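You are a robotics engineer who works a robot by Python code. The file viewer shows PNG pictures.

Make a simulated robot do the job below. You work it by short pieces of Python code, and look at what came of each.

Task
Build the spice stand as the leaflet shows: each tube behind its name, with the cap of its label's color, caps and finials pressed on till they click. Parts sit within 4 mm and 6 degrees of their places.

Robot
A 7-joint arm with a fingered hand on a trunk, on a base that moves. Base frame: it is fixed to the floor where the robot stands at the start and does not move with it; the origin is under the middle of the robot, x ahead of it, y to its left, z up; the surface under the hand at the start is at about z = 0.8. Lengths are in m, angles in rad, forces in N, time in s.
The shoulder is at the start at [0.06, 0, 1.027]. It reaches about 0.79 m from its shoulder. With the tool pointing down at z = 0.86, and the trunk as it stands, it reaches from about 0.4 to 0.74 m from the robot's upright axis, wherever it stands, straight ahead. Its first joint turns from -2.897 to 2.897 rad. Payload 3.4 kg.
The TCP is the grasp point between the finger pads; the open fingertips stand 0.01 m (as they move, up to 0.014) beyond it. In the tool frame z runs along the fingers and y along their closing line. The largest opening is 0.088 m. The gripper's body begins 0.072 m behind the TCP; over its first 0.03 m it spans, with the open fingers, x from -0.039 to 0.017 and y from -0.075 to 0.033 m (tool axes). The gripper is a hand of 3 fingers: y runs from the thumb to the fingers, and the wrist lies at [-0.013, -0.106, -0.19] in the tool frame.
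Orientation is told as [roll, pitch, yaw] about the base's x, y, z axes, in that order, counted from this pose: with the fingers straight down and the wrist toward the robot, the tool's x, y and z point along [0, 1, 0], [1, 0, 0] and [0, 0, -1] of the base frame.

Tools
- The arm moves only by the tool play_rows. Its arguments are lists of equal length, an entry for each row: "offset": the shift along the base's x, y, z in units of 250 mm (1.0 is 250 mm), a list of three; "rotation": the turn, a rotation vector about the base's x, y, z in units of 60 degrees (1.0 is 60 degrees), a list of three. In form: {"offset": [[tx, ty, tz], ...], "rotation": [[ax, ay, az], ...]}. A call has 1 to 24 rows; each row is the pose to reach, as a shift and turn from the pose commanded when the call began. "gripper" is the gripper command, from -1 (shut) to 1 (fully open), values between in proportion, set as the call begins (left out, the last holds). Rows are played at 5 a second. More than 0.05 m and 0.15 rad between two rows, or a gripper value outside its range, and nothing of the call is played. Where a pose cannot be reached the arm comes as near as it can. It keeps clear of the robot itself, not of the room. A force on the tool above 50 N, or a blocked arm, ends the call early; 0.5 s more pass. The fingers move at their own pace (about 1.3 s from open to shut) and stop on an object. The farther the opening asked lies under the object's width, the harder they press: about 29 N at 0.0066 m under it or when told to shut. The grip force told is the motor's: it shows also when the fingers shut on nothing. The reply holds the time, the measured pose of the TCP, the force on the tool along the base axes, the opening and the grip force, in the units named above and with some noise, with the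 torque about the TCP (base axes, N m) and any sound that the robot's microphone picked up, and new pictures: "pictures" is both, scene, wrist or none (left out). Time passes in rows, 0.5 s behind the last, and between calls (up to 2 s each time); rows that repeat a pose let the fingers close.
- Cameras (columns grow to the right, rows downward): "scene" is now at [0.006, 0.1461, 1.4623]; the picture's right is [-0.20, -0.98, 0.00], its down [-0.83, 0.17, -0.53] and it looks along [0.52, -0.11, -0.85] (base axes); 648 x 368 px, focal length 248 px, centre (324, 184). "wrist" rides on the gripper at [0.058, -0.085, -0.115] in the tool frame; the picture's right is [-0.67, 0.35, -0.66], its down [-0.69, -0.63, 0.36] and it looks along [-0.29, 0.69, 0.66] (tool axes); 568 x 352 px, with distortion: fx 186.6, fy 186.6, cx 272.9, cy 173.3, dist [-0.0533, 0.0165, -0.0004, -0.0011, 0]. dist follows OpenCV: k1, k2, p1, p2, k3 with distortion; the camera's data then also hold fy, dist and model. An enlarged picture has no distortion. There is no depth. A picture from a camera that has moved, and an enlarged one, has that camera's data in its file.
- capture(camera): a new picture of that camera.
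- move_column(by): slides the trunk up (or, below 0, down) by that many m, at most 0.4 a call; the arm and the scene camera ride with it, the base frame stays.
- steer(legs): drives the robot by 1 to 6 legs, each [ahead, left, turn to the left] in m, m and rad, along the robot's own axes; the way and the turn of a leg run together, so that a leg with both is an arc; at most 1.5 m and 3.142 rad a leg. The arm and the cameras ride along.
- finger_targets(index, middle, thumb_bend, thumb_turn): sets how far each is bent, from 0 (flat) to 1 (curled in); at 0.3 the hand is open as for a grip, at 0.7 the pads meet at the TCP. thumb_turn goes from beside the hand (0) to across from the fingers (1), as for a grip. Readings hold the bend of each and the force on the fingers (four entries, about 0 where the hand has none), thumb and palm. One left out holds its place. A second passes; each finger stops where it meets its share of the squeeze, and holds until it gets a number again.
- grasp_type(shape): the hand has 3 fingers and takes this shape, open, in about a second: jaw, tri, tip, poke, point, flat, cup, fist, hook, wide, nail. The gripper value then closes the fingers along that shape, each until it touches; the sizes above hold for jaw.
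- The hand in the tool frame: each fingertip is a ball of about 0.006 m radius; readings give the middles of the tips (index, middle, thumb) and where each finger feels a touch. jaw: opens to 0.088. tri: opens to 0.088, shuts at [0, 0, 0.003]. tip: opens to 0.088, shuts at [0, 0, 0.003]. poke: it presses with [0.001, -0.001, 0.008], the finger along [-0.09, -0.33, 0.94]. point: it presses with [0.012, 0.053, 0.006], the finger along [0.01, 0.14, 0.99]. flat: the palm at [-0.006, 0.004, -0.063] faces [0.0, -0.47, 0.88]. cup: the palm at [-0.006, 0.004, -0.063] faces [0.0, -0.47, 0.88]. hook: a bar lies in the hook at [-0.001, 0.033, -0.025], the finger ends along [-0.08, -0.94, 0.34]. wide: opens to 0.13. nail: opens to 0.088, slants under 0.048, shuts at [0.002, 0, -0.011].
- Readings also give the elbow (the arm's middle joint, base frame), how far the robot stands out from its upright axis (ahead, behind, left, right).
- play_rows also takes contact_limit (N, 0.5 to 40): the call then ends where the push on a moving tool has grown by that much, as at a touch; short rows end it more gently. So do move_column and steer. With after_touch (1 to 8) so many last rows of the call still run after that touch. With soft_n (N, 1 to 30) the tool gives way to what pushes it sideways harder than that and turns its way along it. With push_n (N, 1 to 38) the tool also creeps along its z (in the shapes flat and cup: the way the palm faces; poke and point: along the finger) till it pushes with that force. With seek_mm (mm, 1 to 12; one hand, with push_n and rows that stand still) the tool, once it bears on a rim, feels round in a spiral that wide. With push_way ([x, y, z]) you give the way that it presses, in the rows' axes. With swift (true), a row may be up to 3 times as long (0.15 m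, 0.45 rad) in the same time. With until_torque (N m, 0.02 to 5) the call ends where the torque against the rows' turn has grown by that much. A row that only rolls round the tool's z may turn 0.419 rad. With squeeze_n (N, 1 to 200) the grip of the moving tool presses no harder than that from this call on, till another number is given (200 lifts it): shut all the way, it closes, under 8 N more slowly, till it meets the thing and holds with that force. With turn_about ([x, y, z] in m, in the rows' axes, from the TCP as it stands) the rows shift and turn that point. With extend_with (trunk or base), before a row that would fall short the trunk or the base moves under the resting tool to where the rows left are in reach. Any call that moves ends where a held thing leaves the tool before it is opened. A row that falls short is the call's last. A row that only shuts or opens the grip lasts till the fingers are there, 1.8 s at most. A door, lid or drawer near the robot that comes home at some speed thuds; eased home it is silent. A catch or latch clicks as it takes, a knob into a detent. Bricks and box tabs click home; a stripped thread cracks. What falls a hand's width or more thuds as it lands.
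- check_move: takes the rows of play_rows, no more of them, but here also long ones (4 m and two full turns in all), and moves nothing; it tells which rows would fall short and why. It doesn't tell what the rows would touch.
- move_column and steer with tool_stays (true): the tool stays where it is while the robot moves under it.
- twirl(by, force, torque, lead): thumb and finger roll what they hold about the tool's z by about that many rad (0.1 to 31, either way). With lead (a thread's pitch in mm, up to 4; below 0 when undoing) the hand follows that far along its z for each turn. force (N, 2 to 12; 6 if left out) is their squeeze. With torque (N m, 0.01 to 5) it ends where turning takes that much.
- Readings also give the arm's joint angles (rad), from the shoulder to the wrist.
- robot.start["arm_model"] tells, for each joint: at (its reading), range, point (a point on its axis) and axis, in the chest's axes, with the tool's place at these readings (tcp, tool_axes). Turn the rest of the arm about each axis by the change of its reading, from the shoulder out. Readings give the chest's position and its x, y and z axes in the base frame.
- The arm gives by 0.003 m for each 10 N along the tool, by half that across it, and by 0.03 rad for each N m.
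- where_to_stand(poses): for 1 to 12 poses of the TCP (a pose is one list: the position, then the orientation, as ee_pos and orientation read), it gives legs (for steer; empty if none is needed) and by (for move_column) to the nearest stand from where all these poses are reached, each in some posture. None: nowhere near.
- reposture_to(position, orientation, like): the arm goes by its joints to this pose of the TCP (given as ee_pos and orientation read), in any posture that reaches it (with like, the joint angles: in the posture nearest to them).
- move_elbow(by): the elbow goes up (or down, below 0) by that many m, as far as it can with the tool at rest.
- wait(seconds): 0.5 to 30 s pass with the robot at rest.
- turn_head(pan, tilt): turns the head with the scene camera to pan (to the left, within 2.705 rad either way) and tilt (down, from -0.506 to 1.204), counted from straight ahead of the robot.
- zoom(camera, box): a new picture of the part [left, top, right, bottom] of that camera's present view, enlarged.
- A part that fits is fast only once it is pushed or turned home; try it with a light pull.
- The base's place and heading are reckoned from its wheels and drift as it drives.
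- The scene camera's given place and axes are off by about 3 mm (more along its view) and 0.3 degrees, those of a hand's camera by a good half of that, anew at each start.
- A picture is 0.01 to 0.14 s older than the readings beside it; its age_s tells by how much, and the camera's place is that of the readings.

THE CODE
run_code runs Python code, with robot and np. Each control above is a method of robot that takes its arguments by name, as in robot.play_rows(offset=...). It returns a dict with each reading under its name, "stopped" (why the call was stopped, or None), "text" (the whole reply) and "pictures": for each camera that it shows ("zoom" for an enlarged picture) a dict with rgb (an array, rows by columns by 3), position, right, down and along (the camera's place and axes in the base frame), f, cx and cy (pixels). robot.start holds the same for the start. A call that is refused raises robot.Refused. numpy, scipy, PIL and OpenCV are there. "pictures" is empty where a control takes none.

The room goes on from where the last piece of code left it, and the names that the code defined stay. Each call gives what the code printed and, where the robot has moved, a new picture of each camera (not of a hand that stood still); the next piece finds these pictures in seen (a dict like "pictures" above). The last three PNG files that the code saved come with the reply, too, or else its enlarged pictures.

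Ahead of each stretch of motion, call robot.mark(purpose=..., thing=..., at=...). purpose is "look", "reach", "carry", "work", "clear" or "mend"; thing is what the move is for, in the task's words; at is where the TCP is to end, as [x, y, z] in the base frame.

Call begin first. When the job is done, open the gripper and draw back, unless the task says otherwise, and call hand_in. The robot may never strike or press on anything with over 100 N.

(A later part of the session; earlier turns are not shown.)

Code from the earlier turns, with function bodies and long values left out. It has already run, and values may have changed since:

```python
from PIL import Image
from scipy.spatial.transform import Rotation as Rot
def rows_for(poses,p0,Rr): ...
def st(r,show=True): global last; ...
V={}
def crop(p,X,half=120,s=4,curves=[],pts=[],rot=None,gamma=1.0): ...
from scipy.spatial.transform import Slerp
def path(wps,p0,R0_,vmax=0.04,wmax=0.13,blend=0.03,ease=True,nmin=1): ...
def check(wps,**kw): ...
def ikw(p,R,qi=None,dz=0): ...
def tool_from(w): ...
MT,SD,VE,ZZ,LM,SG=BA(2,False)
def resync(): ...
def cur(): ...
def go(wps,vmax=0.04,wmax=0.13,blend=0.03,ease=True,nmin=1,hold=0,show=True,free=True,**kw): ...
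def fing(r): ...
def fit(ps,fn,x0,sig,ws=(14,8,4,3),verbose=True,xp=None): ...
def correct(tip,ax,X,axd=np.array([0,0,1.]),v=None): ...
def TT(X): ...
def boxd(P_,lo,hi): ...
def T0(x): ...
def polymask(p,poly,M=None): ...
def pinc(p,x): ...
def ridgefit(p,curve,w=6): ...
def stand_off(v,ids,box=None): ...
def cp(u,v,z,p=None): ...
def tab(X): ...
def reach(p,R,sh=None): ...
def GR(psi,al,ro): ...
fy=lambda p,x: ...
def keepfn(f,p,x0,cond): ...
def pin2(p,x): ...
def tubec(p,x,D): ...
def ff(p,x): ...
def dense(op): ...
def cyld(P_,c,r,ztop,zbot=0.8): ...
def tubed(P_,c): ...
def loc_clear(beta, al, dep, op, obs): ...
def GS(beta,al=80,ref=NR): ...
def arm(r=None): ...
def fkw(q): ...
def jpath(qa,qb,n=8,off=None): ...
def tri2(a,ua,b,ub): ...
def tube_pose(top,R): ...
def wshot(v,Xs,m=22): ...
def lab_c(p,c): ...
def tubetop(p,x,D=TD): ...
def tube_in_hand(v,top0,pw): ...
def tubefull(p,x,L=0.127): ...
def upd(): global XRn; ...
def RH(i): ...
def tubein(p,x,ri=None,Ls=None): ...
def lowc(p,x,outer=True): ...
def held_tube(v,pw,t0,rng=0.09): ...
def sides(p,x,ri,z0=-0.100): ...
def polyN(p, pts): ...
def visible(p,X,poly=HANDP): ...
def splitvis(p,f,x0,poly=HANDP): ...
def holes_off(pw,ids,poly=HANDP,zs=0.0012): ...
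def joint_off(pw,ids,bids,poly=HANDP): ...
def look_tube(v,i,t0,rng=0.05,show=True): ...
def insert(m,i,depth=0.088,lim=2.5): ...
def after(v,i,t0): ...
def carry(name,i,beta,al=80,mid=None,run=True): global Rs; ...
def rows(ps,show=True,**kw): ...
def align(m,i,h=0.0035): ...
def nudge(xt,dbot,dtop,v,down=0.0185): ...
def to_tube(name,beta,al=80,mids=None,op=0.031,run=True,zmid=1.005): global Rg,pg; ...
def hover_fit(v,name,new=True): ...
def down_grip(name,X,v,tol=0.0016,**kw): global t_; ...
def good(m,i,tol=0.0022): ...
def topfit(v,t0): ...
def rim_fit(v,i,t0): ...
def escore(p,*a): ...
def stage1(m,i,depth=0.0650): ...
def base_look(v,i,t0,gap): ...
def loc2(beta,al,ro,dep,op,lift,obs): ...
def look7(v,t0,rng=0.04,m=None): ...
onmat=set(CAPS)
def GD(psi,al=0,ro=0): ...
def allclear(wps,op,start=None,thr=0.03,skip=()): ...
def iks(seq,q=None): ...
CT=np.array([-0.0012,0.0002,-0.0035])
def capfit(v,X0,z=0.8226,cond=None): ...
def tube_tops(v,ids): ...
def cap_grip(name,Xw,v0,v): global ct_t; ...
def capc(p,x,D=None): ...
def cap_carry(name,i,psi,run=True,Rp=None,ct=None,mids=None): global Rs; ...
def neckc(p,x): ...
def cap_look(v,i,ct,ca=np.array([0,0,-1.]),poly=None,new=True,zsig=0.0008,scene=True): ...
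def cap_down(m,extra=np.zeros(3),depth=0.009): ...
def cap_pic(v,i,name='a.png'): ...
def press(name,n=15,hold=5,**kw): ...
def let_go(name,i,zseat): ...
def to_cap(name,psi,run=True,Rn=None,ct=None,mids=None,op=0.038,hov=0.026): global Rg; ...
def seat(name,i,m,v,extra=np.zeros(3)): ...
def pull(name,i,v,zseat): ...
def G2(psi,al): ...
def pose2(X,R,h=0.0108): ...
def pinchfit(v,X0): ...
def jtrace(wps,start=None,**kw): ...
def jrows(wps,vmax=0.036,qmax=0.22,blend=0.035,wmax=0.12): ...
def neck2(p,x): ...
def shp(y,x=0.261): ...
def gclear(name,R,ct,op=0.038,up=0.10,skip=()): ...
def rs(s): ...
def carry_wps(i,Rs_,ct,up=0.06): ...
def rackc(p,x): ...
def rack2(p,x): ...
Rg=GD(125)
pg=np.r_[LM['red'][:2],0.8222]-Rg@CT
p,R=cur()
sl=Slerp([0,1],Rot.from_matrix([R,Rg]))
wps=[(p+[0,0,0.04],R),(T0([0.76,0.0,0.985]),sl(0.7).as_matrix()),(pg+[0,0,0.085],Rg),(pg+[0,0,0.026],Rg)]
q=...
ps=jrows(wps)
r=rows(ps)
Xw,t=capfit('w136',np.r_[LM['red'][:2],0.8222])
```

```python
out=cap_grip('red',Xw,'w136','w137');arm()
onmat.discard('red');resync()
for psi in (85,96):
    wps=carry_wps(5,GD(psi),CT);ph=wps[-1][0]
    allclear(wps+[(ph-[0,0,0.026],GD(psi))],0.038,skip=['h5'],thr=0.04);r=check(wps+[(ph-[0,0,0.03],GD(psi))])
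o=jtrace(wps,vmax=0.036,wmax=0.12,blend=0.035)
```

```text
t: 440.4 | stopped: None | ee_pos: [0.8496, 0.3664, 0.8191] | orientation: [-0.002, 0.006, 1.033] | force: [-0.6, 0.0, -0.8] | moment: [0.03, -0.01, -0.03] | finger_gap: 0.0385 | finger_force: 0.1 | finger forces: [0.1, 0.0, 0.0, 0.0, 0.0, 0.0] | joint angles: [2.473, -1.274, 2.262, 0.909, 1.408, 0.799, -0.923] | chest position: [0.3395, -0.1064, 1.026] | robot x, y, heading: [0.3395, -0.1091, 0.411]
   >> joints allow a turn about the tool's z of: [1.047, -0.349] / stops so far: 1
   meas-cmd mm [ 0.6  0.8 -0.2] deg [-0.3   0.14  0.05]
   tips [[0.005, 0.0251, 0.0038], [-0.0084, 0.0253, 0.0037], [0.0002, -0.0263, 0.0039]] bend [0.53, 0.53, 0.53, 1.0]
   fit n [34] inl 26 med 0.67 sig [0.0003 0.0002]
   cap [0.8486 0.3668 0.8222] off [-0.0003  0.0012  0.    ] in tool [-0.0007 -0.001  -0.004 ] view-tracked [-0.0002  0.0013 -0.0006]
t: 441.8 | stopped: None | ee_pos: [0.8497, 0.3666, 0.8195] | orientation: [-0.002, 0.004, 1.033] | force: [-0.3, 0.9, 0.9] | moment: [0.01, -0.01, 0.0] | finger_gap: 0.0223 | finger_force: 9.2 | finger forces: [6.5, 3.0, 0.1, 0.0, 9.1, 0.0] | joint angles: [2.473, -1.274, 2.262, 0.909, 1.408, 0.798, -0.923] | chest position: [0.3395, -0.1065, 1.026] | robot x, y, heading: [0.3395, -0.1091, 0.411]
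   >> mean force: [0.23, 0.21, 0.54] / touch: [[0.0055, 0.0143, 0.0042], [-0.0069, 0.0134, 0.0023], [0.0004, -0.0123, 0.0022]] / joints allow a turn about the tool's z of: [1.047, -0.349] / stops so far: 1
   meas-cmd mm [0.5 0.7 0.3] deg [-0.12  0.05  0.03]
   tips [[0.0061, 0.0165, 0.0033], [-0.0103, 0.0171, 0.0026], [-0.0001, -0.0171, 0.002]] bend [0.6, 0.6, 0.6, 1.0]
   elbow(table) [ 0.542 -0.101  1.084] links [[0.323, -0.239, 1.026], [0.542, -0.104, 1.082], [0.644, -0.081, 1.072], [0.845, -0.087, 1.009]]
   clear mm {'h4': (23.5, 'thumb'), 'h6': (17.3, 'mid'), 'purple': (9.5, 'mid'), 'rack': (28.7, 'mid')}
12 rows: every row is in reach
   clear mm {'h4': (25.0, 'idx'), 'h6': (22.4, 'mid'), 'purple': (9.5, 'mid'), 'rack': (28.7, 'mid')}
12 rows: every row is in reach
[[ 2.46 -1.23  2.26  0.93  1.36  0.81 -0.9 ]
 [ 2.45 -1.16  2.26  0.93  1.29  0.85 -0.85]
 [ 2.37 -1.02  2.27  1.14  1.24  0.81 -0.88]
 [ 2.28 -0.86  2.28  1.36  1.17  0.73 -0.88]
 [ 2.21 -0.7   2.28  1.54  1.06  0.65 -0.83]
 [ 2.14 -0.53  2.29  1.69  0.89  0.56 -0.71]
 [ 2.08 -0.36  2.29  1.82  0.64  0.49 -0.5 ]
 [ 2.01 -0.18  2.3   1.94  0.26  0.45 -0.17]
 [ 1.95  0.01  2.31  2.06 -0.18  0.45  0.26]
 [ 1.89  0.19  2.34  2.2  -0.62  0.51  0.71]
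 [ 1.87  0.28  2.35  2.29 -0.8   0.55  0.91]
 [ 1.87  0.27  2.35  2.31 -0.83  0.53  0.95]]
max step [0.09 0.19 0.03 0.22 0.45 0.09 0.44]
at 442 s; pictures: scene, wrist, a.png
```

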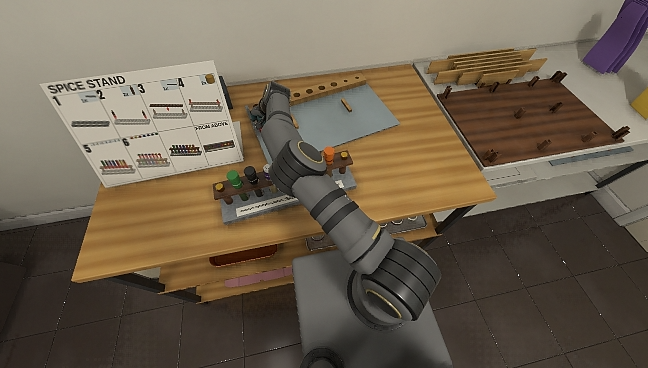

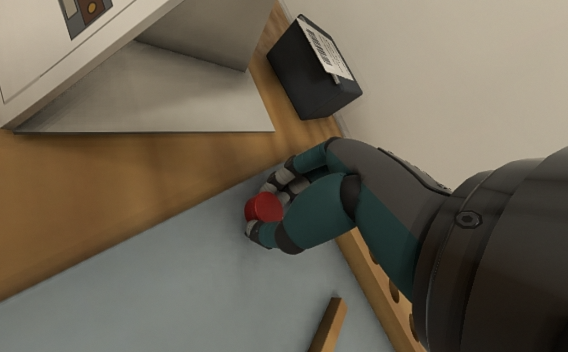

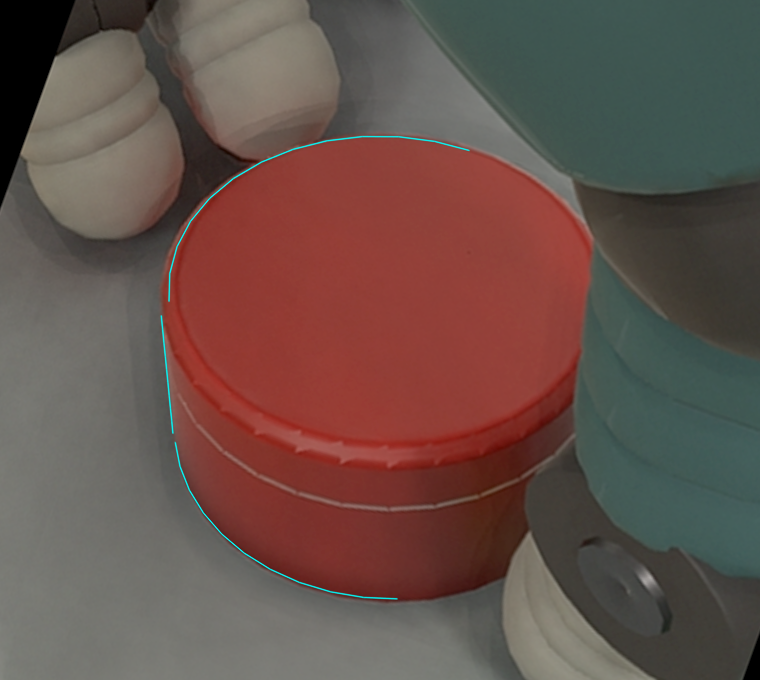

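```python
Rs=GD(86);wps=carry_wps(5,Rs,CT);ph=wps[-1][0];r=check(wps+[(ph-[0,0,0.03],Rs)])
ps=jrows(wps);print(len(ps))
robot.mark(purpose='carry',thing='red cap',at=list(ph-[0,0,0.024]))
r=rows(ps);fing(r);arm()
m=cap_look('w138',5,CT+[0,0,-0.0003])
```

```text
12 rows: every row is in reach
16
t: 446.1 | stopped: None | ee_pos: [0.6644, 0.1752, 0.9658] | orientation: [0.0, -0.005, 0.348] | force: [0.0, 0.2, 1.1] | moment: [-0.01, 0.0, 0.0] | finger_gap: 0.021 | finger_force: 14.1 | finger forces: [8.8, 5.5, 0.0, 0.0, 12.8, 0.0] | joint angles: [1.196, -1.08, 1.215, 2.292, 1.248, 0.888, -0.454] | chest position: [0.3379, -0.1068, 1.0269] | robot x, y, heading: [0.3395, -0.1091, 0.411]
   >> touch: [[0.0043, 0.0147, 0.0034], [-0.0075, 0.0148, 0.0035], [-0.0003, -0.0137, 0.0021]] / joints allow a turn about the tool's z of: [2.967, 0.0] / stops so far: 1
   meas-cmd mm [0.8 0.2 2.1] deg [ 0.11 -0.28 -0.13]
   tips [[0.0049, 0.0174, 0.0029], [-0.0103, 0.0171, 0.0026], [0.0004, -0.0174, 0.0024]] bend [0.6, 0.6, 0.6, 1.0]
   elbow(table) [ 0.27  -0.016  1.162] links [[0.322, -0.239, 1.027], [0.272, -0.018, 1.161], [0.375, -0.033, 1.172], [0.567, -0.12, 1.155]]
   fit n [63] inl 59 med 0.19 sig [0.0006 0.0002 0.0007 0.0142 0.0139]
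   fit n [82] inl 59 med 0.77 sig [0.0001 0.0001 0.0001]
   cap tilt [0.2 0.9] in tool [-0.0008  0.0016 -0.0053] [ 0.0141  0.0146 -0.9998] | tube off [0.0009 0.0012 0.001 ] | cap bottom - neck top [0.0018 0.0001 0.0172]
at 446 s; pictures: scene, wrist, a.png
```

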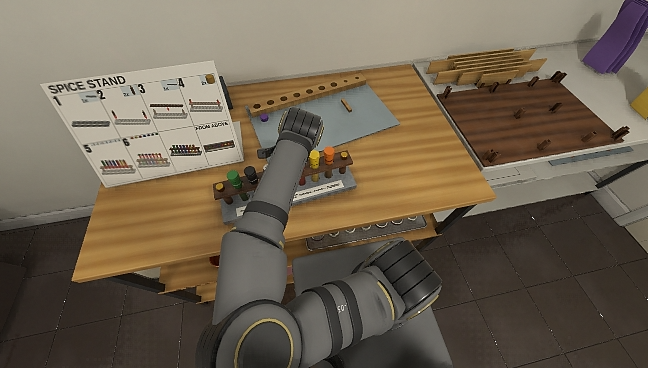

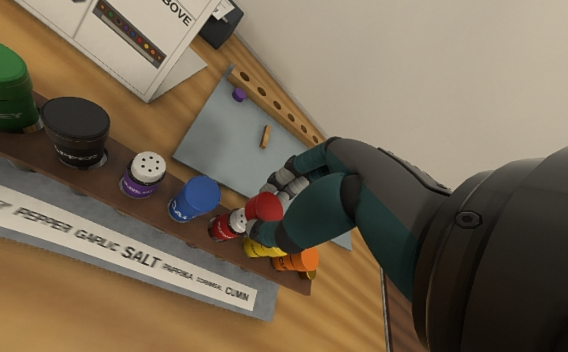

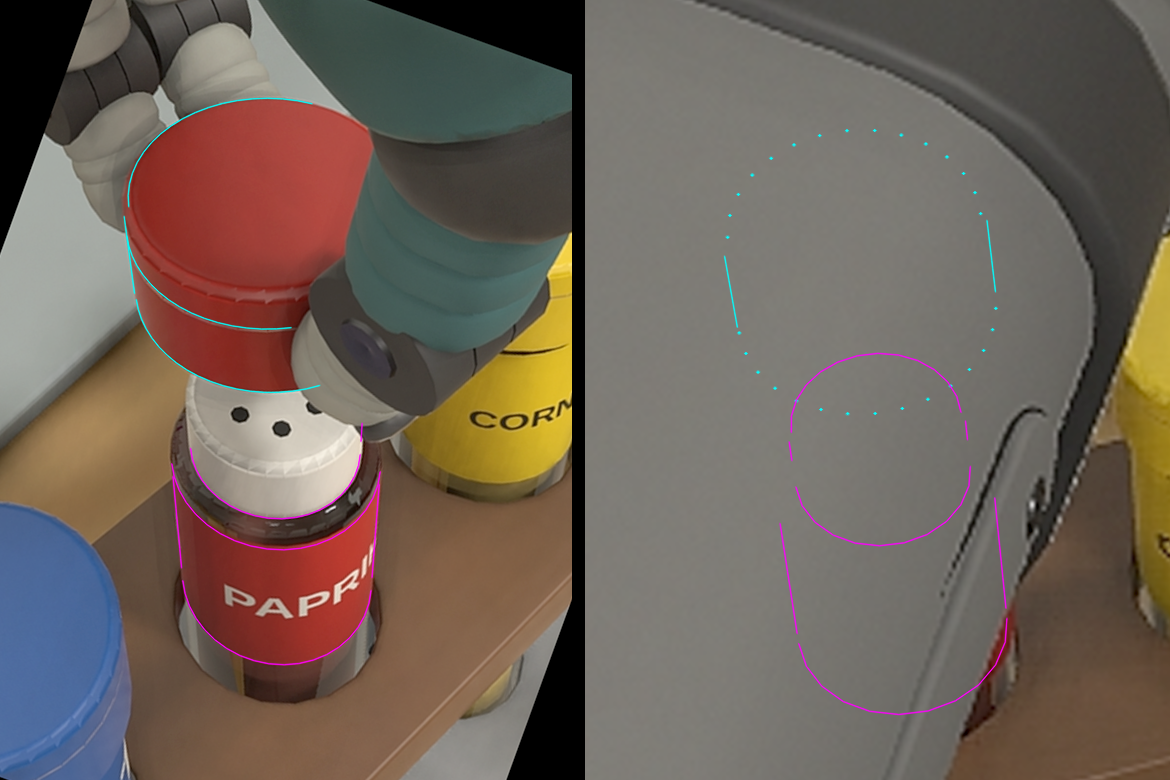

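```python
h=(m['bot']-m['neck'])[2]
pn,Rn=correct(m['bot'],m['ax'],m['neck']+[0,0,h-0.004],v=m['v'])
r=check([(pn,Rn),(pn-[0,0,h-0.004+0.016],Rn)],vmax=0.004);print(r['text'])
if 'every row' in r['text']:
    zs=seat('red',5,m,'w139');print(zs);arm()
```

```text
10 rows: every row is in reach
every row is in reach
fingertips at the last pose, as now bent (base frame): [[0.677, 0.186, 0.927], [0.682, 0.173, 0.927], [0.646, 0.17, 0.928]]
t: 448.0 | stopped: None | ee_pos: [0.6612, 0.1752, 0.938] | orientation: [0.013, -0.01, 0.348] | force: [0.0, 0.0, 2.2] | moment: [-0.01, -0.02, 0.0] | finger_gap: 0.0212 | finger_force: 13.9 | finger forces: [9.1, 5.7, 0.0, 0.0, 13.0, 0.1] | joint angles: [1.19, -1.073, 1.286, 2.347, 1.337, 0.817, -0.499] | chest position: [0.3383, -0.1067, 1.0269] | robot x, y, heading: [0.3395, -0.1091, 0.411]
   >> touch: [[0.0035, 0.0139, 0.0027], [-0.007, 0.014, 0.0033], [-0.0002, -0.0126, 0.002]] / joints allow a turn about the tool's z of: [3.142, -2.967] / stops so far: 1
   meas-cmd mm [-1.6  0.1  0.1] deg [-0.12  0.12 -0.12]
   tips [[0.0049, 0.0174, 0.0029], [-0.0103, 0.0171, 0.0026], [0.0004, -0.0174, 0.0024]] bend [0.6, 0.6, 0.6, 1.0]
   cap bottom below neck top mm 9.0
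t: 449.6 | stopped: None | ee_pos: [0.6625, 0.1752, 0.9347] | orientation: [0.012, -0.014, 0.349] | force: [0.6, 0.1, 12.8] | moment: [-0.01, -0.08, 0.01] | finger_gap: 0.0222 | finger_force: 13.9 | finger forces: [11.7, 5.2, 0.0, 0.0, 14.9, 0.1] | joint angles: [1.192, -1.068, 1.302, 2.351, 1.351, 0.798, -0.508] | chest position: [0.3379, -0.107, 1.0269] | robot x, y, heading: [0.3395, -0.1091, 0.411]
   >> mean force: [0.14, 0.35, 10.15] / touch: [[0.0043, 0.013, 0.0036], [-0.0078, 0.0144, 0.0022], [-0.0006, -0.0133, 0.0013]] / joints allow a turn about the tool's z of: [3.142, -2.967] / heard: snap / stops so far: 1
   meas-cmd mm [-0.1 -0.7 -3.3] deg [ 0.03 -0.18 -0.07]
   tips [[0.006, 0.0165, 0.0034], [-0.0103, 0.0171, 0.0026], [0.0004, -0.0174, 0.0024]] bend [0.61, 0.61, 0.6, 1.0]
t: 450.6 | stopped: None | ee_pos: [0.6611, 0.1757, 0.9414] | orientation: [0.01, -0.014, 0.349] | force: [-0.2, -0.3, -0.7] | moment: [0.0, 0.01, 0.02] | finger_gap: 0.0221 | finger_force: 9.8 | finger forces: [7.1, 3.1, 0.0, 0.0, 9.5, 0.0] | joint angles: [1.182, -1.07, 1.276, 2.346, 1.323, 0.815, -0.49] | chest position: [0.3384, -0.1066, 1.0268] | robot x, y, heading: [0.3395, -0.1091, 0.411]
   >> touch: [[0.004, 0.0127, 0.0033], [-0.007, 0.0139, 0.0033], [0.0003, -0.0129, 0.0023]] / joints allow a turn about the tool's z of: [3.142, 0.0] / stops so far: 1
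   lifted 4.4
0.9374683823251927
   elbow(table) [ 0.268 -0.016  1.161] links [[0.322, -0.239, 1.027], [0.27, -0.019, 1.161], [0.374, -0.034, 1.164], [0.564, -0.121, 1.131]]
at 451 s; pictures: scene, wrist, b.png, a.png
```

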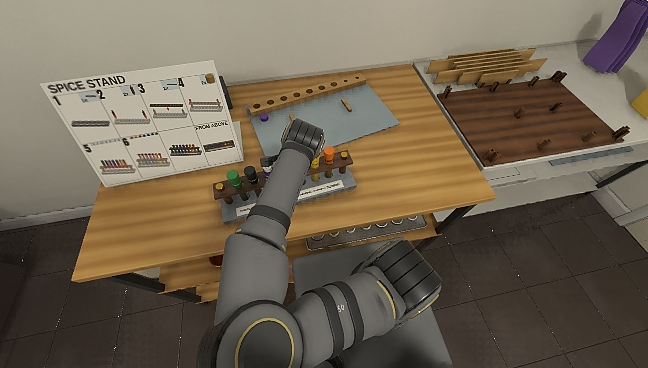

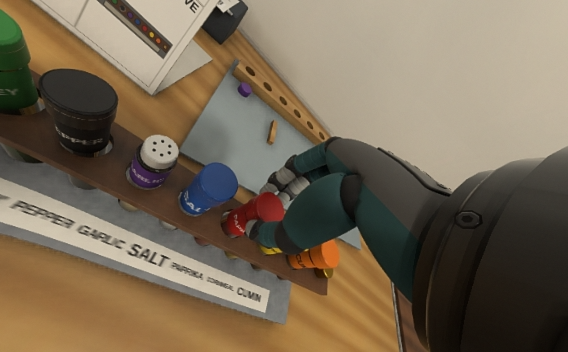

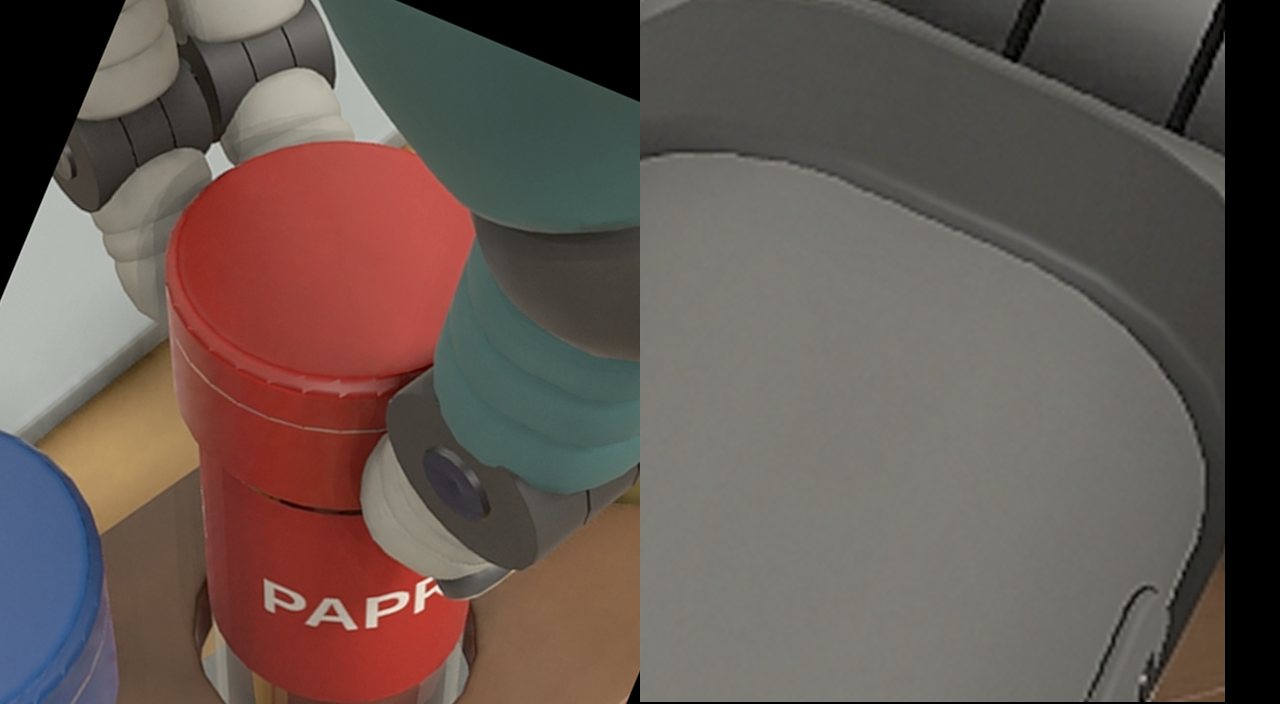

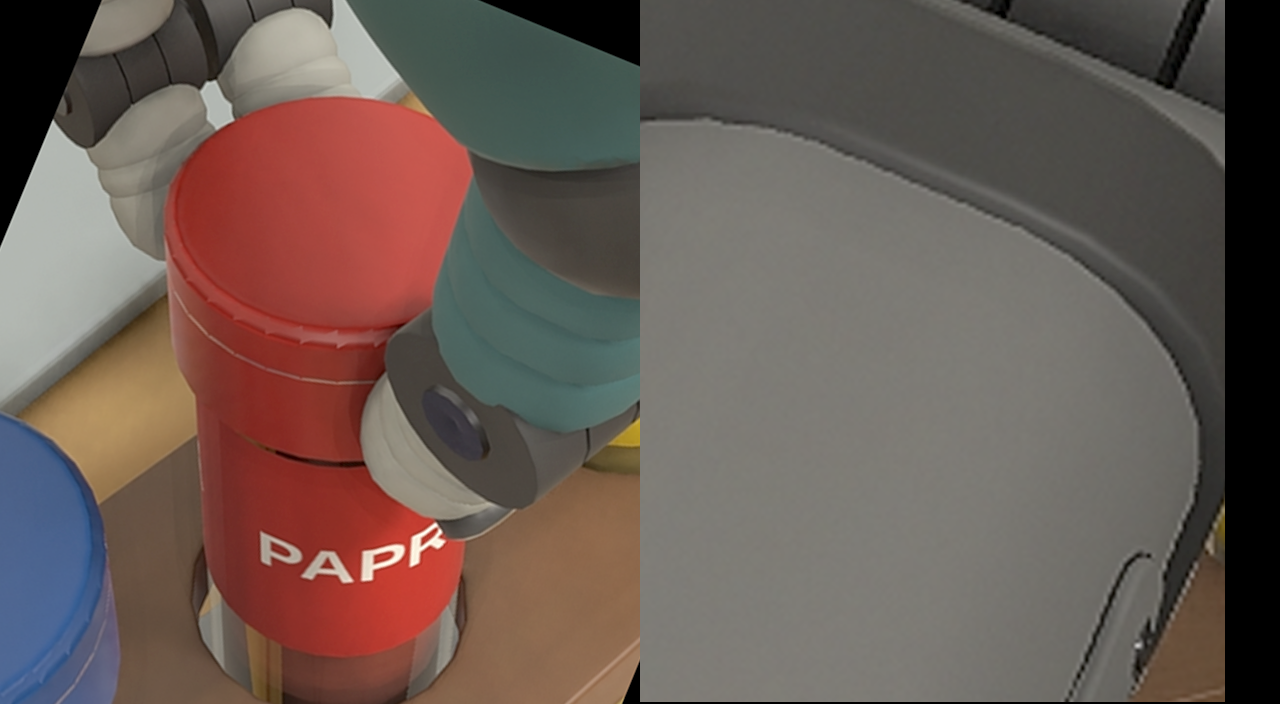

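```python
r=let_go('red',5,zs)
u=LM['cumin']-LM['paprika'];u[2]=0;u/=np.linalg.norm(u);n_=np.array([-u[1],u[0],0]);o_=np.r_[LM['paprika'][:2],0]
ey=T0([0,1,0])-T0([0,0,0])
def d_rack(P_): return boxd(np.c_[(P_-o_)@u,(P_-o_)@n_,P_[:,2]],[-0.03,-0.0232,0.8],[0.45,0.025,0.831])
def d_leaf(P_):
    b=T0([0.954,0.068,1.065]);o=[]
    for a in (T0([0.806,0.062,0.802]),T0([0.996,0.0695,0.802])):
        w=(b-a)/np.linalg.norm(b-a);d=P_-a;s=np.clip(d@w,0,np.linalg.norm(b-a));t=np.clip(d@ey,0,0.45);o.append(np.linalg.norm(d-s[:,None]*w-t[:,None]*ey,axis=1))
    return np.minimum(*o)
def d_tubes(P_): return np.min([cyld(P_,LM['h%d'%i],0.0147,0.9435) for i in range(1,8)],0)
def fore(P_): 
    t=np.linspace(0,1,12)[:,None];A=np.vstack([P_[3]*(1-t)+P_[4]*t,P_[4]*(1-t)+P_[5]*t]);rr=np.r_[np.full(12,0.065),np.linspace(0.06,0.05,12)]
    return (d_tubes(A)-rr).min()
H,rr,lab=dense(0.036)
qn=np.array([0.3,0.9,0,1.1,0.3,-0.4,0.5]);qf=np.array([2.45,-1.2,2.3,1.0,1.0,0.3,0.3])
for al in (25,35,45,55):
    for psi in (35,42,48,54,60):
        R,ro=G2(psi,al);pg=pose2(LM['purple'],R);W_=pg+H@R.T
        dr=d_rack(W_)-rr;dl=d_leaf(W_)-rr
        o=[]
        for qi in (qn,qf):
            q,e,er,P_=ikw(pg,R,qi);o.append((round(fore(P_)*1000),round(e,3)))
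        print(al,psi,'ro',round(ro,1),'rack mid/idx/thumb',[round(dr[lab==k].min()*1000,1) for k in ('mid','idx','thumb')],'leaf cam/body',[round(dl[lab==k].min()*1000) for k in ('cam','body')],'tubes',round((d_tubes(W_)-rr).min()*1000),'reach',round(reach(pg,R),3),'fore',o)
```

```text
t: 452.7 | stopped: None | ee_pos: [0.6607, 0.1759, 0.9378] | orientation: [0.012, -0.014, 0.349] | force: [0.6, 0.5, 1.0] | moment: [0.01, 0.03, -0.02] | finger_gap: 0.0363 | finger_force: 0.1 | finger forces: [0.0, 0.0, 0.0, 0.1, 0.0, 0.0] | joint angles: [1.185, -1.066, 1.292, 2.349, 1.335, 0.801, -0.497] | chest position: [0.3384, -0.1066, 1.0269] | robot x, y, heading: [0.3395, -0.1091, 0.411]
   >> mean force: [0.08, -0.07, -0.29] / joints allow a turn about the tool's z of: [3.142, -2.967] / stops so far: 1
   meas-cmd mm [-0.9  0.5  0.4] deg [ 0.01  0.04 -0.01]
   tips [[0.0053, 0.0257, 0.0027], [-0.0101, 0.0247, 0.0038], [-0.0002, -0.0264, 0.0021]] bend [0.53, 0.53, 0.55, 1.0]
25 35 ro -8.0 rack mid/idx/thumb [np.float64(13.5), np.float64(1.5), np.float64(22.4)] leaf cam/body [16, -4] tubes 108 reach 0.588 fore [(6, np.float64(0.008)), (13, np.float64(0.009))]
25 42 ro -8.0 rack mid/idx/thumb [np.float64(10.0), np.float64(-1.6), np.float64(25.4)] leaf cam/body [6, 11] tubes 101 reach 0.574 fore [(10, np.float64(0.0)), (14, np.float64(0.002))]
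25 48 ro -8.0 rack mid/idx/thumb [np.float64(6.3), np.float64(-4.1), np.float64(27.9)] leaf cam/body [-2, 24] tubes 96 reach 0.564 fore [(32, np.float64(0.0)), (14, np.float64(0.0))]
25 54 ro -8.0 rack mid/idx/thumb [np.float64(2.8), np.float64(-6.1), np.float64(30.3)] leaf cam/body [-5, 37] tubes 91 reach 0.555 fore [(38, np.float64(0.0)), (19, np.float64(0.0))]
25 60 ro -8.0 rack mid/idx/thumb [np.float64(-0.6), np.float64(-7.7), np.float64(32.6)] leaf cam/body [0, 50] tubes 90 reach 0.549 fore [(42, np.float64(0.0)), (23, np.float64(0.0))]
35 35 ro -11.4 rack mid/idx/thumb [np.float64(14.5), np.float64(4.1), np.float64(21.4)] leaf cam/body [2, 3] tubes 82 reach 0.569 fore [(6, np.float64(0.0)), (-1, np.float64(0.0))]
35 42 ro -11.4 rack mid/idx/thumb [np.float64(11.3), np.float64(1.7), np.float64(24.4)] leaf cam/body [-7, 20] tubes 75 reach 0.554 fore [(20, np.float64(0.0)), (-1, np.float64(0.0))]
35 48 ro -11.4 rack mid/idx/thumb [np.float64(8.7), np.float64(-0.6), np.float64(26.9)] leaf cam/body [-7, 34] tubes 70 reach 0.543 fore [(23, np.float64(0.0)), (0, np.float64(0.0))]
35 54 ro -11.4 rack mid/idx/thumb [np.float64(5.3), np.float64(-2.8), np.float64(29.4)] leaf cam/body [2, 48] tubes 67 reach 0.535 fore [(25, np.float64(0.0)), (1, np.float64(0.0))]
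35 60 ro -11.4 rack mid/idx/thumb [np.float64(1.8), np.float64(-4.7), np.float64(31.7)] leaf cam/body [14, 61] tubes 66 reach 0.529 fore [(27, np.float64(0.0)), (6, np.float64(0.0))]
45 35 ro -15.7 rack mid/idx/thumb [np.float64(15.9), np.float64(7.0), np.float64(19.8)] leaf cam/body [-8, 3] tubes 64 reach 0.558 fore [(-7, np.float64(0.0)), (-20, np.float64(0.0))]
45 42 ro -15.7 rack mid/idx/thumb [np.float64(12.8), np.float64(4.5), np.float64(22.9)] leaf cam/body [-12, 20] tubes 57 reach 0.543 fore [(0, np.float64(0.0)), (-17, np.float64(0.0))]
45 48 ro -15.7 rack mid/idx/thumb [np.float64(10.1), np.float64(2.5), np.float64(25.5)] leaf cam/body [-1, 36] tubes 51 reach 0.531 fore [(3, np.float64(0.0)), (-17, np.float64(0.0))]
45 54 ro -15.7 rack mid/idx/thumb [np.float64(7.5), np.float64(0.6), np.float64(28.0)] leaf cam/body [11, 51] tubes 49 reach 0.522 fore [(3, np.float64(0.0)), (-15, np.float64(0.0))]
45 60 ro -15.7 rack mid/idx/thumb [np.float64(4.8), np.float64(-1.3), np.float64(30.4)] leaf cam/body [24, 66] tubes 48 reach 0.515 fore [(6, np.float64(0.0)), (-12, np.float64(0.0))]
55 35 ro -20.0 rack mid/idx/thumb [np.float64(17.7), np.float64(10.4), np.float64(18.1)] leaf cam/body [-14, -3] tubes 54 reach 0.557 fore [(-30, np.float64(0.0)), (-37, np.float64(0.001))]
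55 42 ro -20.0 rack mid/idx/thumb [np.float64(14.5), np.float64(7.7), np.float64(21.2)] leaf cam/body [-9, 16] tubes 44 reach 0.54 fore [(-23, np.float64(0.0)), (-43, np.float64(0.0))]
55 48 ro -20.0 rack mid/idx/thumb [np.float64(11.8), np.float64(5.6), np.float64(23.8)] leaf cam/body [4, 32] tubes 39 reach 0.528 fore [(-18, np.float64(0.0)), (-41, np.float64(0.0))]
55 54 ro -20.0 rack mid/idx/thumb [np.float64(9.1), np.float64(3.6), np.float64(26.4)] leaf cam/body [18, 49] tubes 36 reach 0.518 fore [(-18, np.float64(0.0)), (-42, np.float64(0.0))]
55 60 ro -20.0 rack mid/idx/thumb [np.float64(6.6), np.float64(1.7), np.float64(28.8)] leaf cam/body [32, 65] tubes 35 reach 0.51 fore [(-15, np.float64(0.0)), (-38, np.float64(0.0))]
at 453 s; pictures: scene, wrist
```

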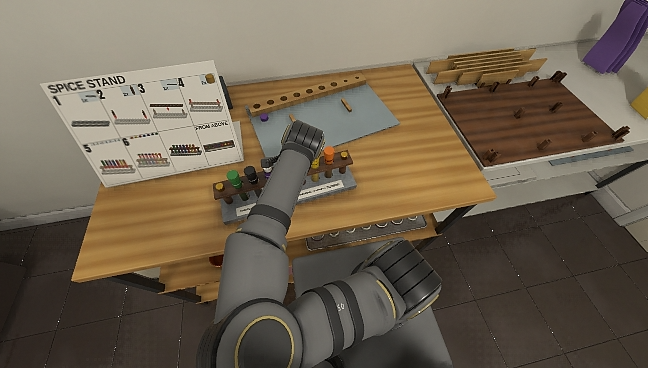

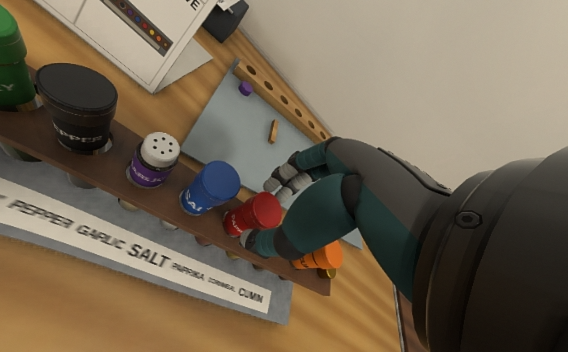

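```python
FM=np.array([-0.0023,0.0253,0.0032])
Rd=GD(102,0,-5);Xp=np.r_[LM['purple'][:2],0.8222]
pt_=Xp+n_*0.002+[0,0,0.006]-Rd@FM      # TCP at touch
pdrag=pt_-n_*0.039;Xn=Xp-n_*0.039;Rg=GD(102);pg=Xn-Rg@CT
p,R=cur();sl=Slerp([0,1],Rot.from_matrix([R,Rd]))
wps=[(p+[0,0,0.04],R),(T0([0.77,-0.085,0.982]),sl(0.5).as_matrix()),(pt_+[0,0,0.06]-n_*0.01,Rd),(pt_+[0,0,0.012],Rd)]
full=wps+[(pt_,Rd),(pdrag,Rd),(pdrag+[0,0,0.01],Rd),(pg+[0,0,0.022],Rg),(pg,Rg)]
allclear(full,0.038,skip=['purple'],thr=0.04);r=check(wps+[(pt_-[0,0,0.004],Rd)]);r=check(full)
print(tab(pt_),reach(pt_,Rd),tab(pg),reach(pg,Rg))
q=None
for a,b in path(full,p,R,vmax=0.025,wmax=0.08,ease=False,blend=0.004):
    q,e,er,P_=ikw(a,b,q);print(q.round(2),round(e,4),tab(P_[3]).round(3),round(fore(P_)*1000))
```

```text
clear mm {'h4': (24.1, 'thumb'), 'h5': (3.4, 'idx'), 'h6': (17.3, 'mid'), 'rack': (7.7, 'mid')}
12 rows: every row is in reach
14 rows: every row is in reach
[ 0.9579 -0.024   0.8292] 0.54794010256586 [ 0.9428 -0.0286  0.8187] 0.5482405975340199
[ 1.15 -1.05  1.22  2.32  1.24  0.84 -0.44] 0.0 [ 0.265 -0.024  1.167] 178
[ 1.16 -0.99  1.2   2.26  1.17  0.84 -0.41] 0.0 [ 0.27  -0.032  1.18 ] 190
[ 1.27 -0.98  1.27  2.18  1.22  0.84 -0.47] 0.0 [ 0.292 -0.028  1.181] 182
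[ 1.39 -1.03  1.31  2.09  1.32  0.9  -0.53] 0.0 [ 0.317 -0.017  1.168] 177
[ 1.5  -1.1   1.34  2.01  1.42  0.96 -0.58] 0.0 [ 0.341 -0.008  1.152] 174
[ 1.6  -1.17  1.36  1.91  1.51  1.02 -0.61] 0.0 [ 0.366 -0.003  1.135] 170
[ 1.69 -1.27  1.38  1.84  1.61  1.07 -0.61] 0.0 [0.387 0.001 1.111] 153
[ 1.77 -1.34  1.39  1.76  1.69  1.1  -0.6 ] 0.0 [0.407 0.001 1.092] 136
[ 1.84 -1.41  1.4   1.66  1.76  1.12 -0.58] 0.0 [ 0.426 -0.002  1.076] 118
[ 1.91 -1.46  1.4   1.57  1.82  1.12 -0.56] 0.0 [ 0.443 -0.008  1.063] 101
[ 1.98 -1.47  1.43  1.46  1.83  1.08 -0.54] 0.0 [ 0.459 -0.017  1.059] 89
[ 2.05 -1.47  1.47  1.34  1.82  1.04 -0.51] 0.0 [ 0.475 -0.027  1.058] 79
[ 2.14 -1.47  1.52  1.2   1.8   0.99 -0.48] 0.0 [ 0.492 -0.041  1.056] 70
[ 2.23 -1.47  1.57  1.03  1.76  0.94 -0.42] 0.0 [ 0.51  -0.058  1.055] 60
[ 2.3  -1.47  1.65  0.93  1.7   0.88 -0.39] 0.0 [ 0.522 -0.069  1.052] 52
[ 2.33 -1.47  1.75  0.88  1.63  0.8  -0.39] 0.0 [ 0.527 -0.076  1.048] 43
[ 2.35 -1.47  1.85  0.87  1.57  0.73 -0.39] 0.0 [ 0.53  -0.079  1.045] 31
[ 2.23 -1.42  1.86  1.1   1.66  0.72 -0.55] 0.0 [ 0.508 -0.055  1.057] 35
[ 2.17 -1.37  1.86  1.2   1.67  0.72 -0.6 ] 0.0 [ 0.496 -0.047  1.069] 44
[ 2.34 -1.42  1.85  0.89  1.49  0.83 -0.37] 0.0 [ 0.528 -0.078  1.057] 48
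[ 2.36 -1.47  1.86  0.85  1.51  0.81 -0.35] 0.0 [ 0.532 -0.082  1.045] 31
at 453 s; pictures: scene, wrist
```

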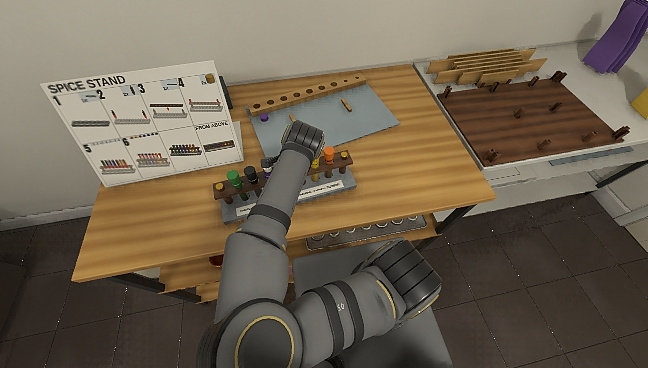

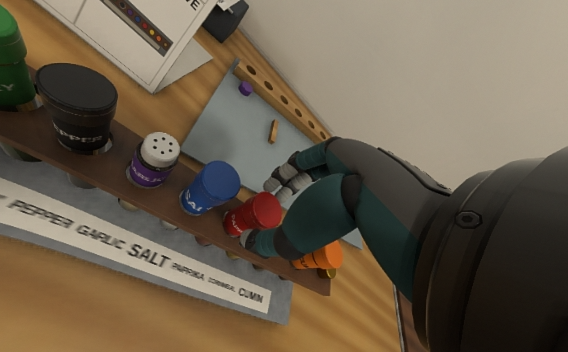

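```python
ps=jrows(wps);print(len(ps))
robot.mark(purpose='reach',thing='purple cap',at=list(pt_))
r=rows(ps);arm();fing(r)
pw=wshot('w140',[Xp,Xp-[0,0,0.015],cur()[0]],36)
ptv,Rtv=tool_from(V['w140']);tips=[ptv+Rtv@np.array(q_) for q_ in last['fingertips']]
Image.fromarray(crop(pw,Xp,(220,200),2,rot='up',gamma=0.75,curves=capc(pw,Xp),pts=tips)).save('a.png');print(ptv-cur()[0],(tips[0]+tips[1])/2-Xp)
```

```text
13
t: 455.8 | stopped: None | ee_pos: [0.8867, 0.3719, 0.839] | orientation: [0.003, -0.087, 0.635] | force: [-0.1, 0.2, 0.5] | moment: [-0.03, 0.0, 0.01] | finger_gap: 0.0364 | finger_force: 0.1 | finger forces: [0.1, 0.1, 0.0, 0.0, 0.0, 0.1] | joint angles: [2.398, -1.375, 2.016, 0.846, 1.379, 0.681, -0.375] | chest position: [0.3389, -0.1058, 1.0285] | robot x, y, heading: [0.3395, -0.1091, 0.411]
   >> joints allow a turn about the tool's z of: [0.524, -0.524] / stops so far: 1
   meas-cmd mm [ 0.4  0.3 -1.2] deg [0.1  0.14 0.23]
   elbow(table) [ 0.535 -0.088  1.063] links [[0.323, -0.238, 1.029], [0.536, -0.088, 1.065], [0.637, -0.06, 1.061], [0.844, -0.065, 1.021]]
   tips [[0.0053, 0.0257, 0.0027], [-0.0101, 0.0247, 0.0038], [-0.0002, -0.0264, 0.0021]] bend [0.53, 0.53, 0.55, 1.0]
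[0.001  0.0006 0.0004] [0.0027 0.0018 0.0178]
at 456 s; pictures: scene, wrist, a.png
```

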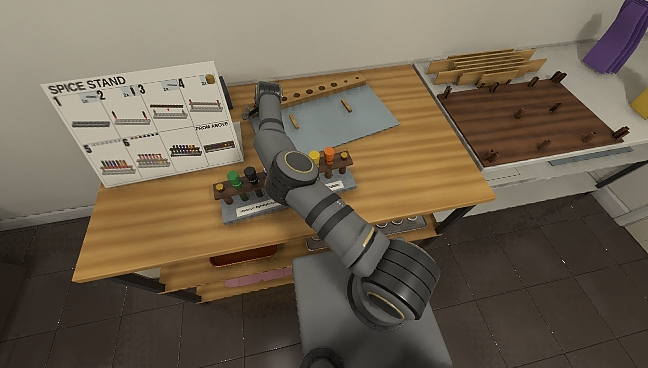

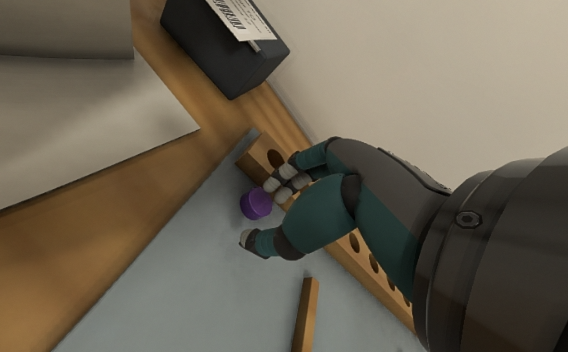

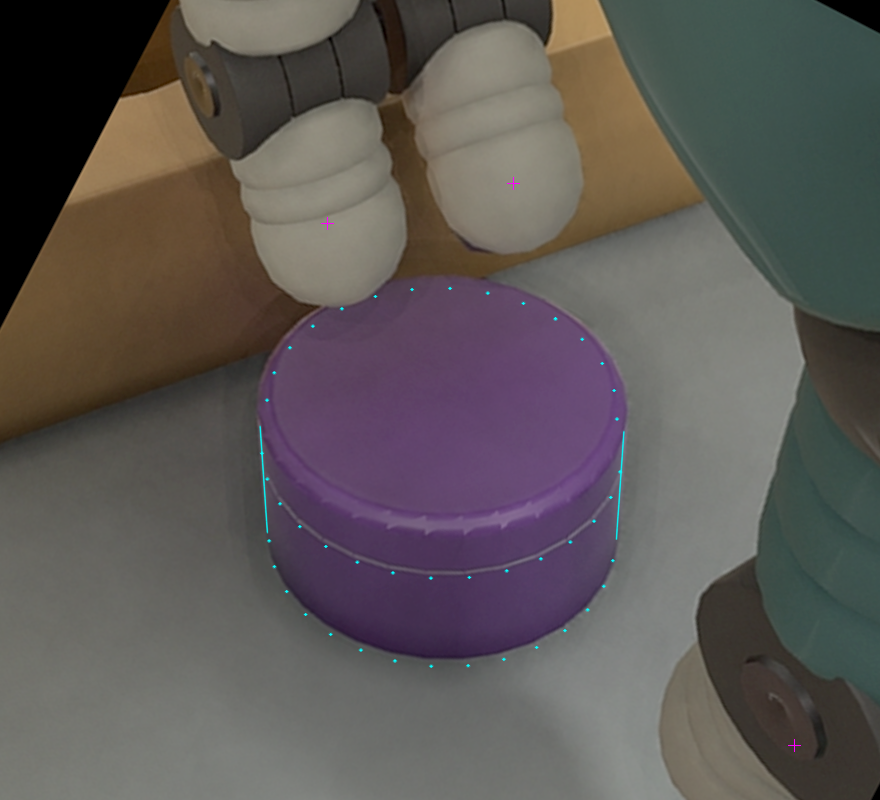

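```python
p,R=cur();robot.mark(purpose='work',thing='purple cap',at=list(pdrag))
r=go([(p-[0,0,0.0135],R)],vmax=0.0035,ease=False,contact_limit=1.5);fing(r);print('down',(p-cur()[0])*1000)
p1,R=cur();ff=last['finger forces']
if 0.008<(p-p1)[2]<0.0145 and max(ff[:2])>0.3:
    r=go([(p1-n_*0.040,R)],vmax=0.007,push_n=2.5,push_way=[0,0,-1]);fing(r);arm();print('moved',(cur()[0]-p1)*1000)
pw=wshot('w141',[Xp,Xn-[0,0,0.015],cur()[0]],36)
ptv,Rtv=tool_from(V['w141']);tips=[ptv+Rtv@np.array(q_) for q_ in last['fingertips']]
Image.fromarray(crop(pw,Xn,(220,200),2,rot='up',gamma=0.75,curves=capc(pw,Xn),pts=tips)).save('a.png')
```

```text
t: 457.2 | stopped: stopped in row 4: the force on the tool changed by as much as was asked; the commanded pose now lies on the row's line, as far along as the tool got | ee_pos: [0.8886, 0.3716, 0.831] | orientation: [0.004, -0.087, 0.635] | force: [0.1, -0.2, 0.4] | moment: [-0.01, 0.0, -0.01] | finger_gap: 0.0382 | finger_force: 0.0 | finger forces: [0.0, 0.1, 0.0, 0.0, 0.1, 0.0] | joint angles: [2.403, -1.391, 2.025, 0.84, 1.386, 0.667, -0.38] | chest position: [0.3389, -0.1058, 1.0285] | robot x, y, heading: [0.3395, -0.1091, 0.411]
   >> joints allow a turn about the tool's z of: [0.524, -0.524] / stops so far: 1 / stopped in row 4: the force on the tool changed by as much as was asked; the commanded pose now lies on the row's line, as far along as the tool got
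   meas-cmd mm [ 1.8 -0.4  4.5] deg [0.09 0.05 0.12]
   tips [[0.0053, 0.0257, 0.0027], [-0.0092, 0.0247, 0.003], [-0.0002, -0.0264, 0.0021]] bend [0.53, 0.53, 0.53, 1.0]
down [-1.7541  0.3713  8.9575]
at 457 s; pictures: scene, wrist, a.png
```

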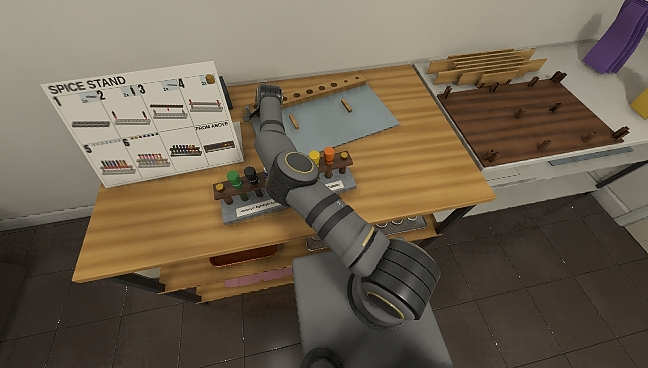

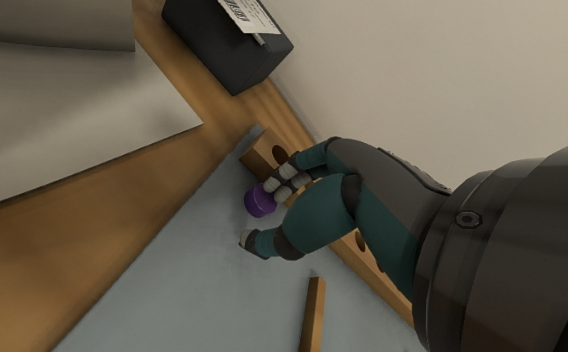

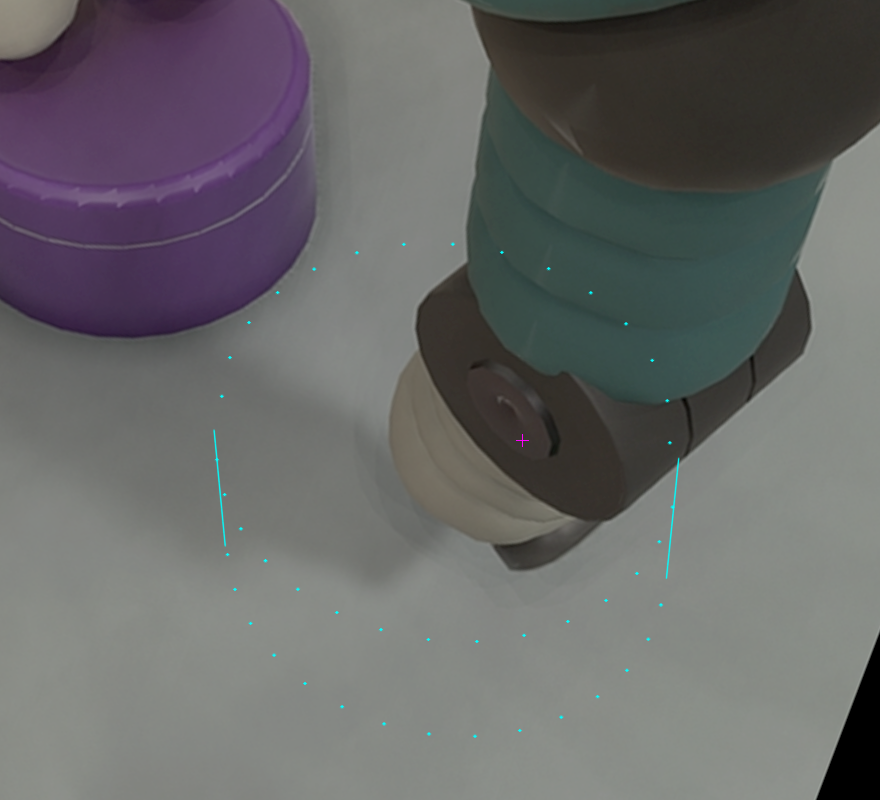

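```python
pw=wshot('w142',[Xp+[0,0,0.02],Xp-[0,0,0.015]],30)
ptv,Rtv=tool_from(V['w142']);tips=[ptv+Rtv@np.array(q_) for q_ in last['fingertips']]
Image.fromarray(crop(pw,Xp+[0,0,0.004],(220,200),2.2,rot='up',gamma=0.75,curves=capc(pw,Xp),pts=tips)).save('a.png');print([((t-Xp)*1000).round(1) for t in tips])
```

```text
[array([-0.2,  7.6,  9.7]), array([ 7.6, -4.6,  9.2]), array([-38.8, -27.6,   5.7])]
at 457 s; pictures: a.png
```

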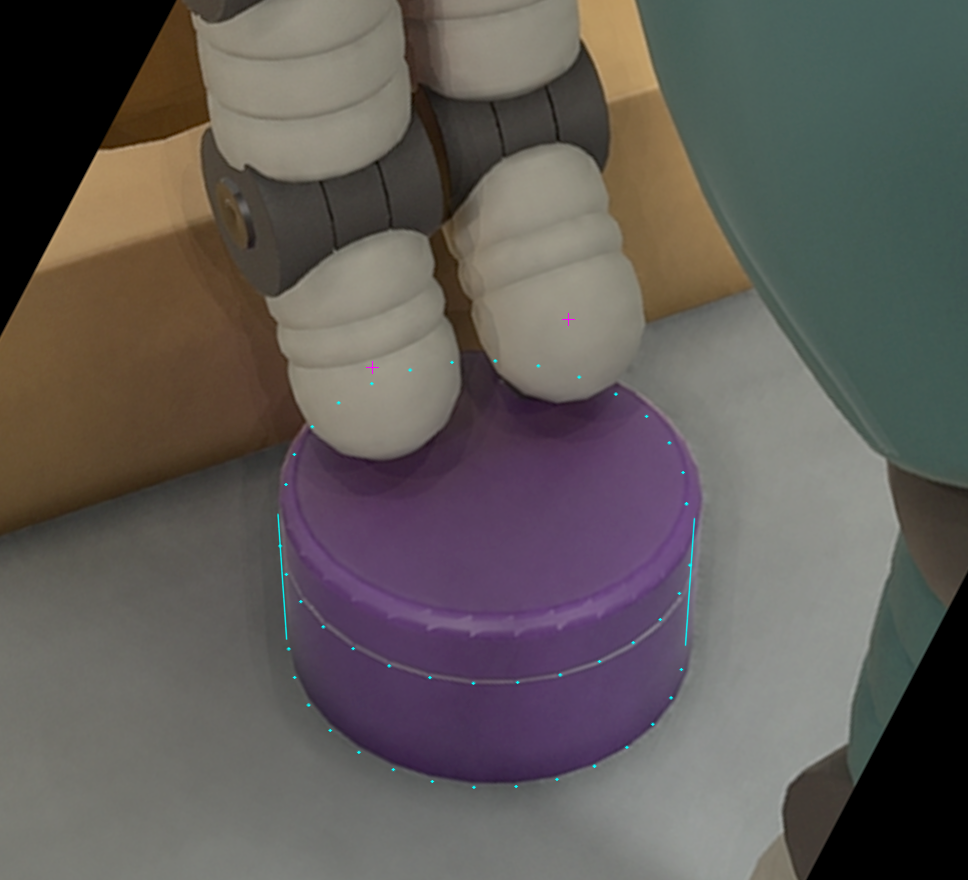

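```python
p1,R=cur();robot.mark(purpose='work',thing='purple cap',at=list(pdrag))
ps=[(p1,R)]*3+[(p1-n_*d,R) for d in (0.002,0.006,0.010,0.012)]
r=robot.play_rows(**rows_for(ps,p1,R),push_n=3,push_way=[0,0,-1]);st(r);resync();fing(r);print('moved',(cur()[0]-p1)*1000)
def purple_now(v,X0):
    pw=wshot(v,[X0+[0,0,0.02],X0-[0,0,0.015]],34)
    ptv,Rtv=tool_from(V[v]);tips=[ptv+Rtv@np.array(q_) for q_ in last['fingertips']]
    f=lambda p,x:capc(p,np.r_[x,0.8222])[1:]
    best=max((escore(pw,f(pw,(X0+n_*a+u*b)[:2])),a,b) for a in np.arange(-0.008,0.0141,0.001) for b in np.arange(-0.004,0.0041,0.001))
    x=fit([pw],f,(X0+n_*best[1]+u*best[2])[:2],[.003,.003],ws=(6,4,3));X=np.r_[x,0.8222]
    Image.fromarray(crop(pw,X+[0,0,0.004],(220,200),2.2,rot='up',gamma=0.75,curves=capc(pw,X),pts=tips)).save('a.png');print('cap moved n,u',(X-Xp)@n_,(X-Xp)@u,[((t-X)*1000).round(1) for t in tips]);return X
Xq=purple_now('w143',Xp-n_*0.012)
```

```text
t: 459.1 | stopped: None | ee_pos: [0.8789, 0.3644, 0.8305] | orientation: [0.004, -0.09, 0.637] | force: [0.5, 0.1, 0.8] | moment: [0.02, -0.08, 0.03] | finger_gap: 0.0385 | finger_force: 0.0 | finger forces: [0.4, 1.0, 0.0, 0.0, 0.0, 0.1] | joint angles: [2.347, -1.346, 2.051, 0.967, 1.421, 0.635, -0.468] | chest position: [0.3387, -0.1059, 1.0285] | robot x, y, heading: [0.3395, -0.1091, 0.411]
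   >> touch: [[0.005, 0.0259, 0.0084], [-0.0071, 0.0242, 0.0098], -] / joints allow a turn about the tool's z of: [0.698, -0.698] / stops so far: 1
   tips [[0.0053, 0.0257, 0.0027], [-0.0092, 0.0247, 0.003], [-0.0002, -0.0264, 0.0021]] bend [0.53, 0.53, 0.53, 1.0]
moved [-10.423   -6.7531  -0.6617]
   fit n [77] inl 61 med 0.4 sig [0.0001 0.0001]
cap moved n,u -0.012196194235380145 -0.0011892622496403875 [array([-0.9,  7.6,  8.9]), array([ 6.9, -4.7,  8.4]), array([-39.5, -27.6,   4.8])]
at 459 s; pictures: scene, wrist, a.png
```

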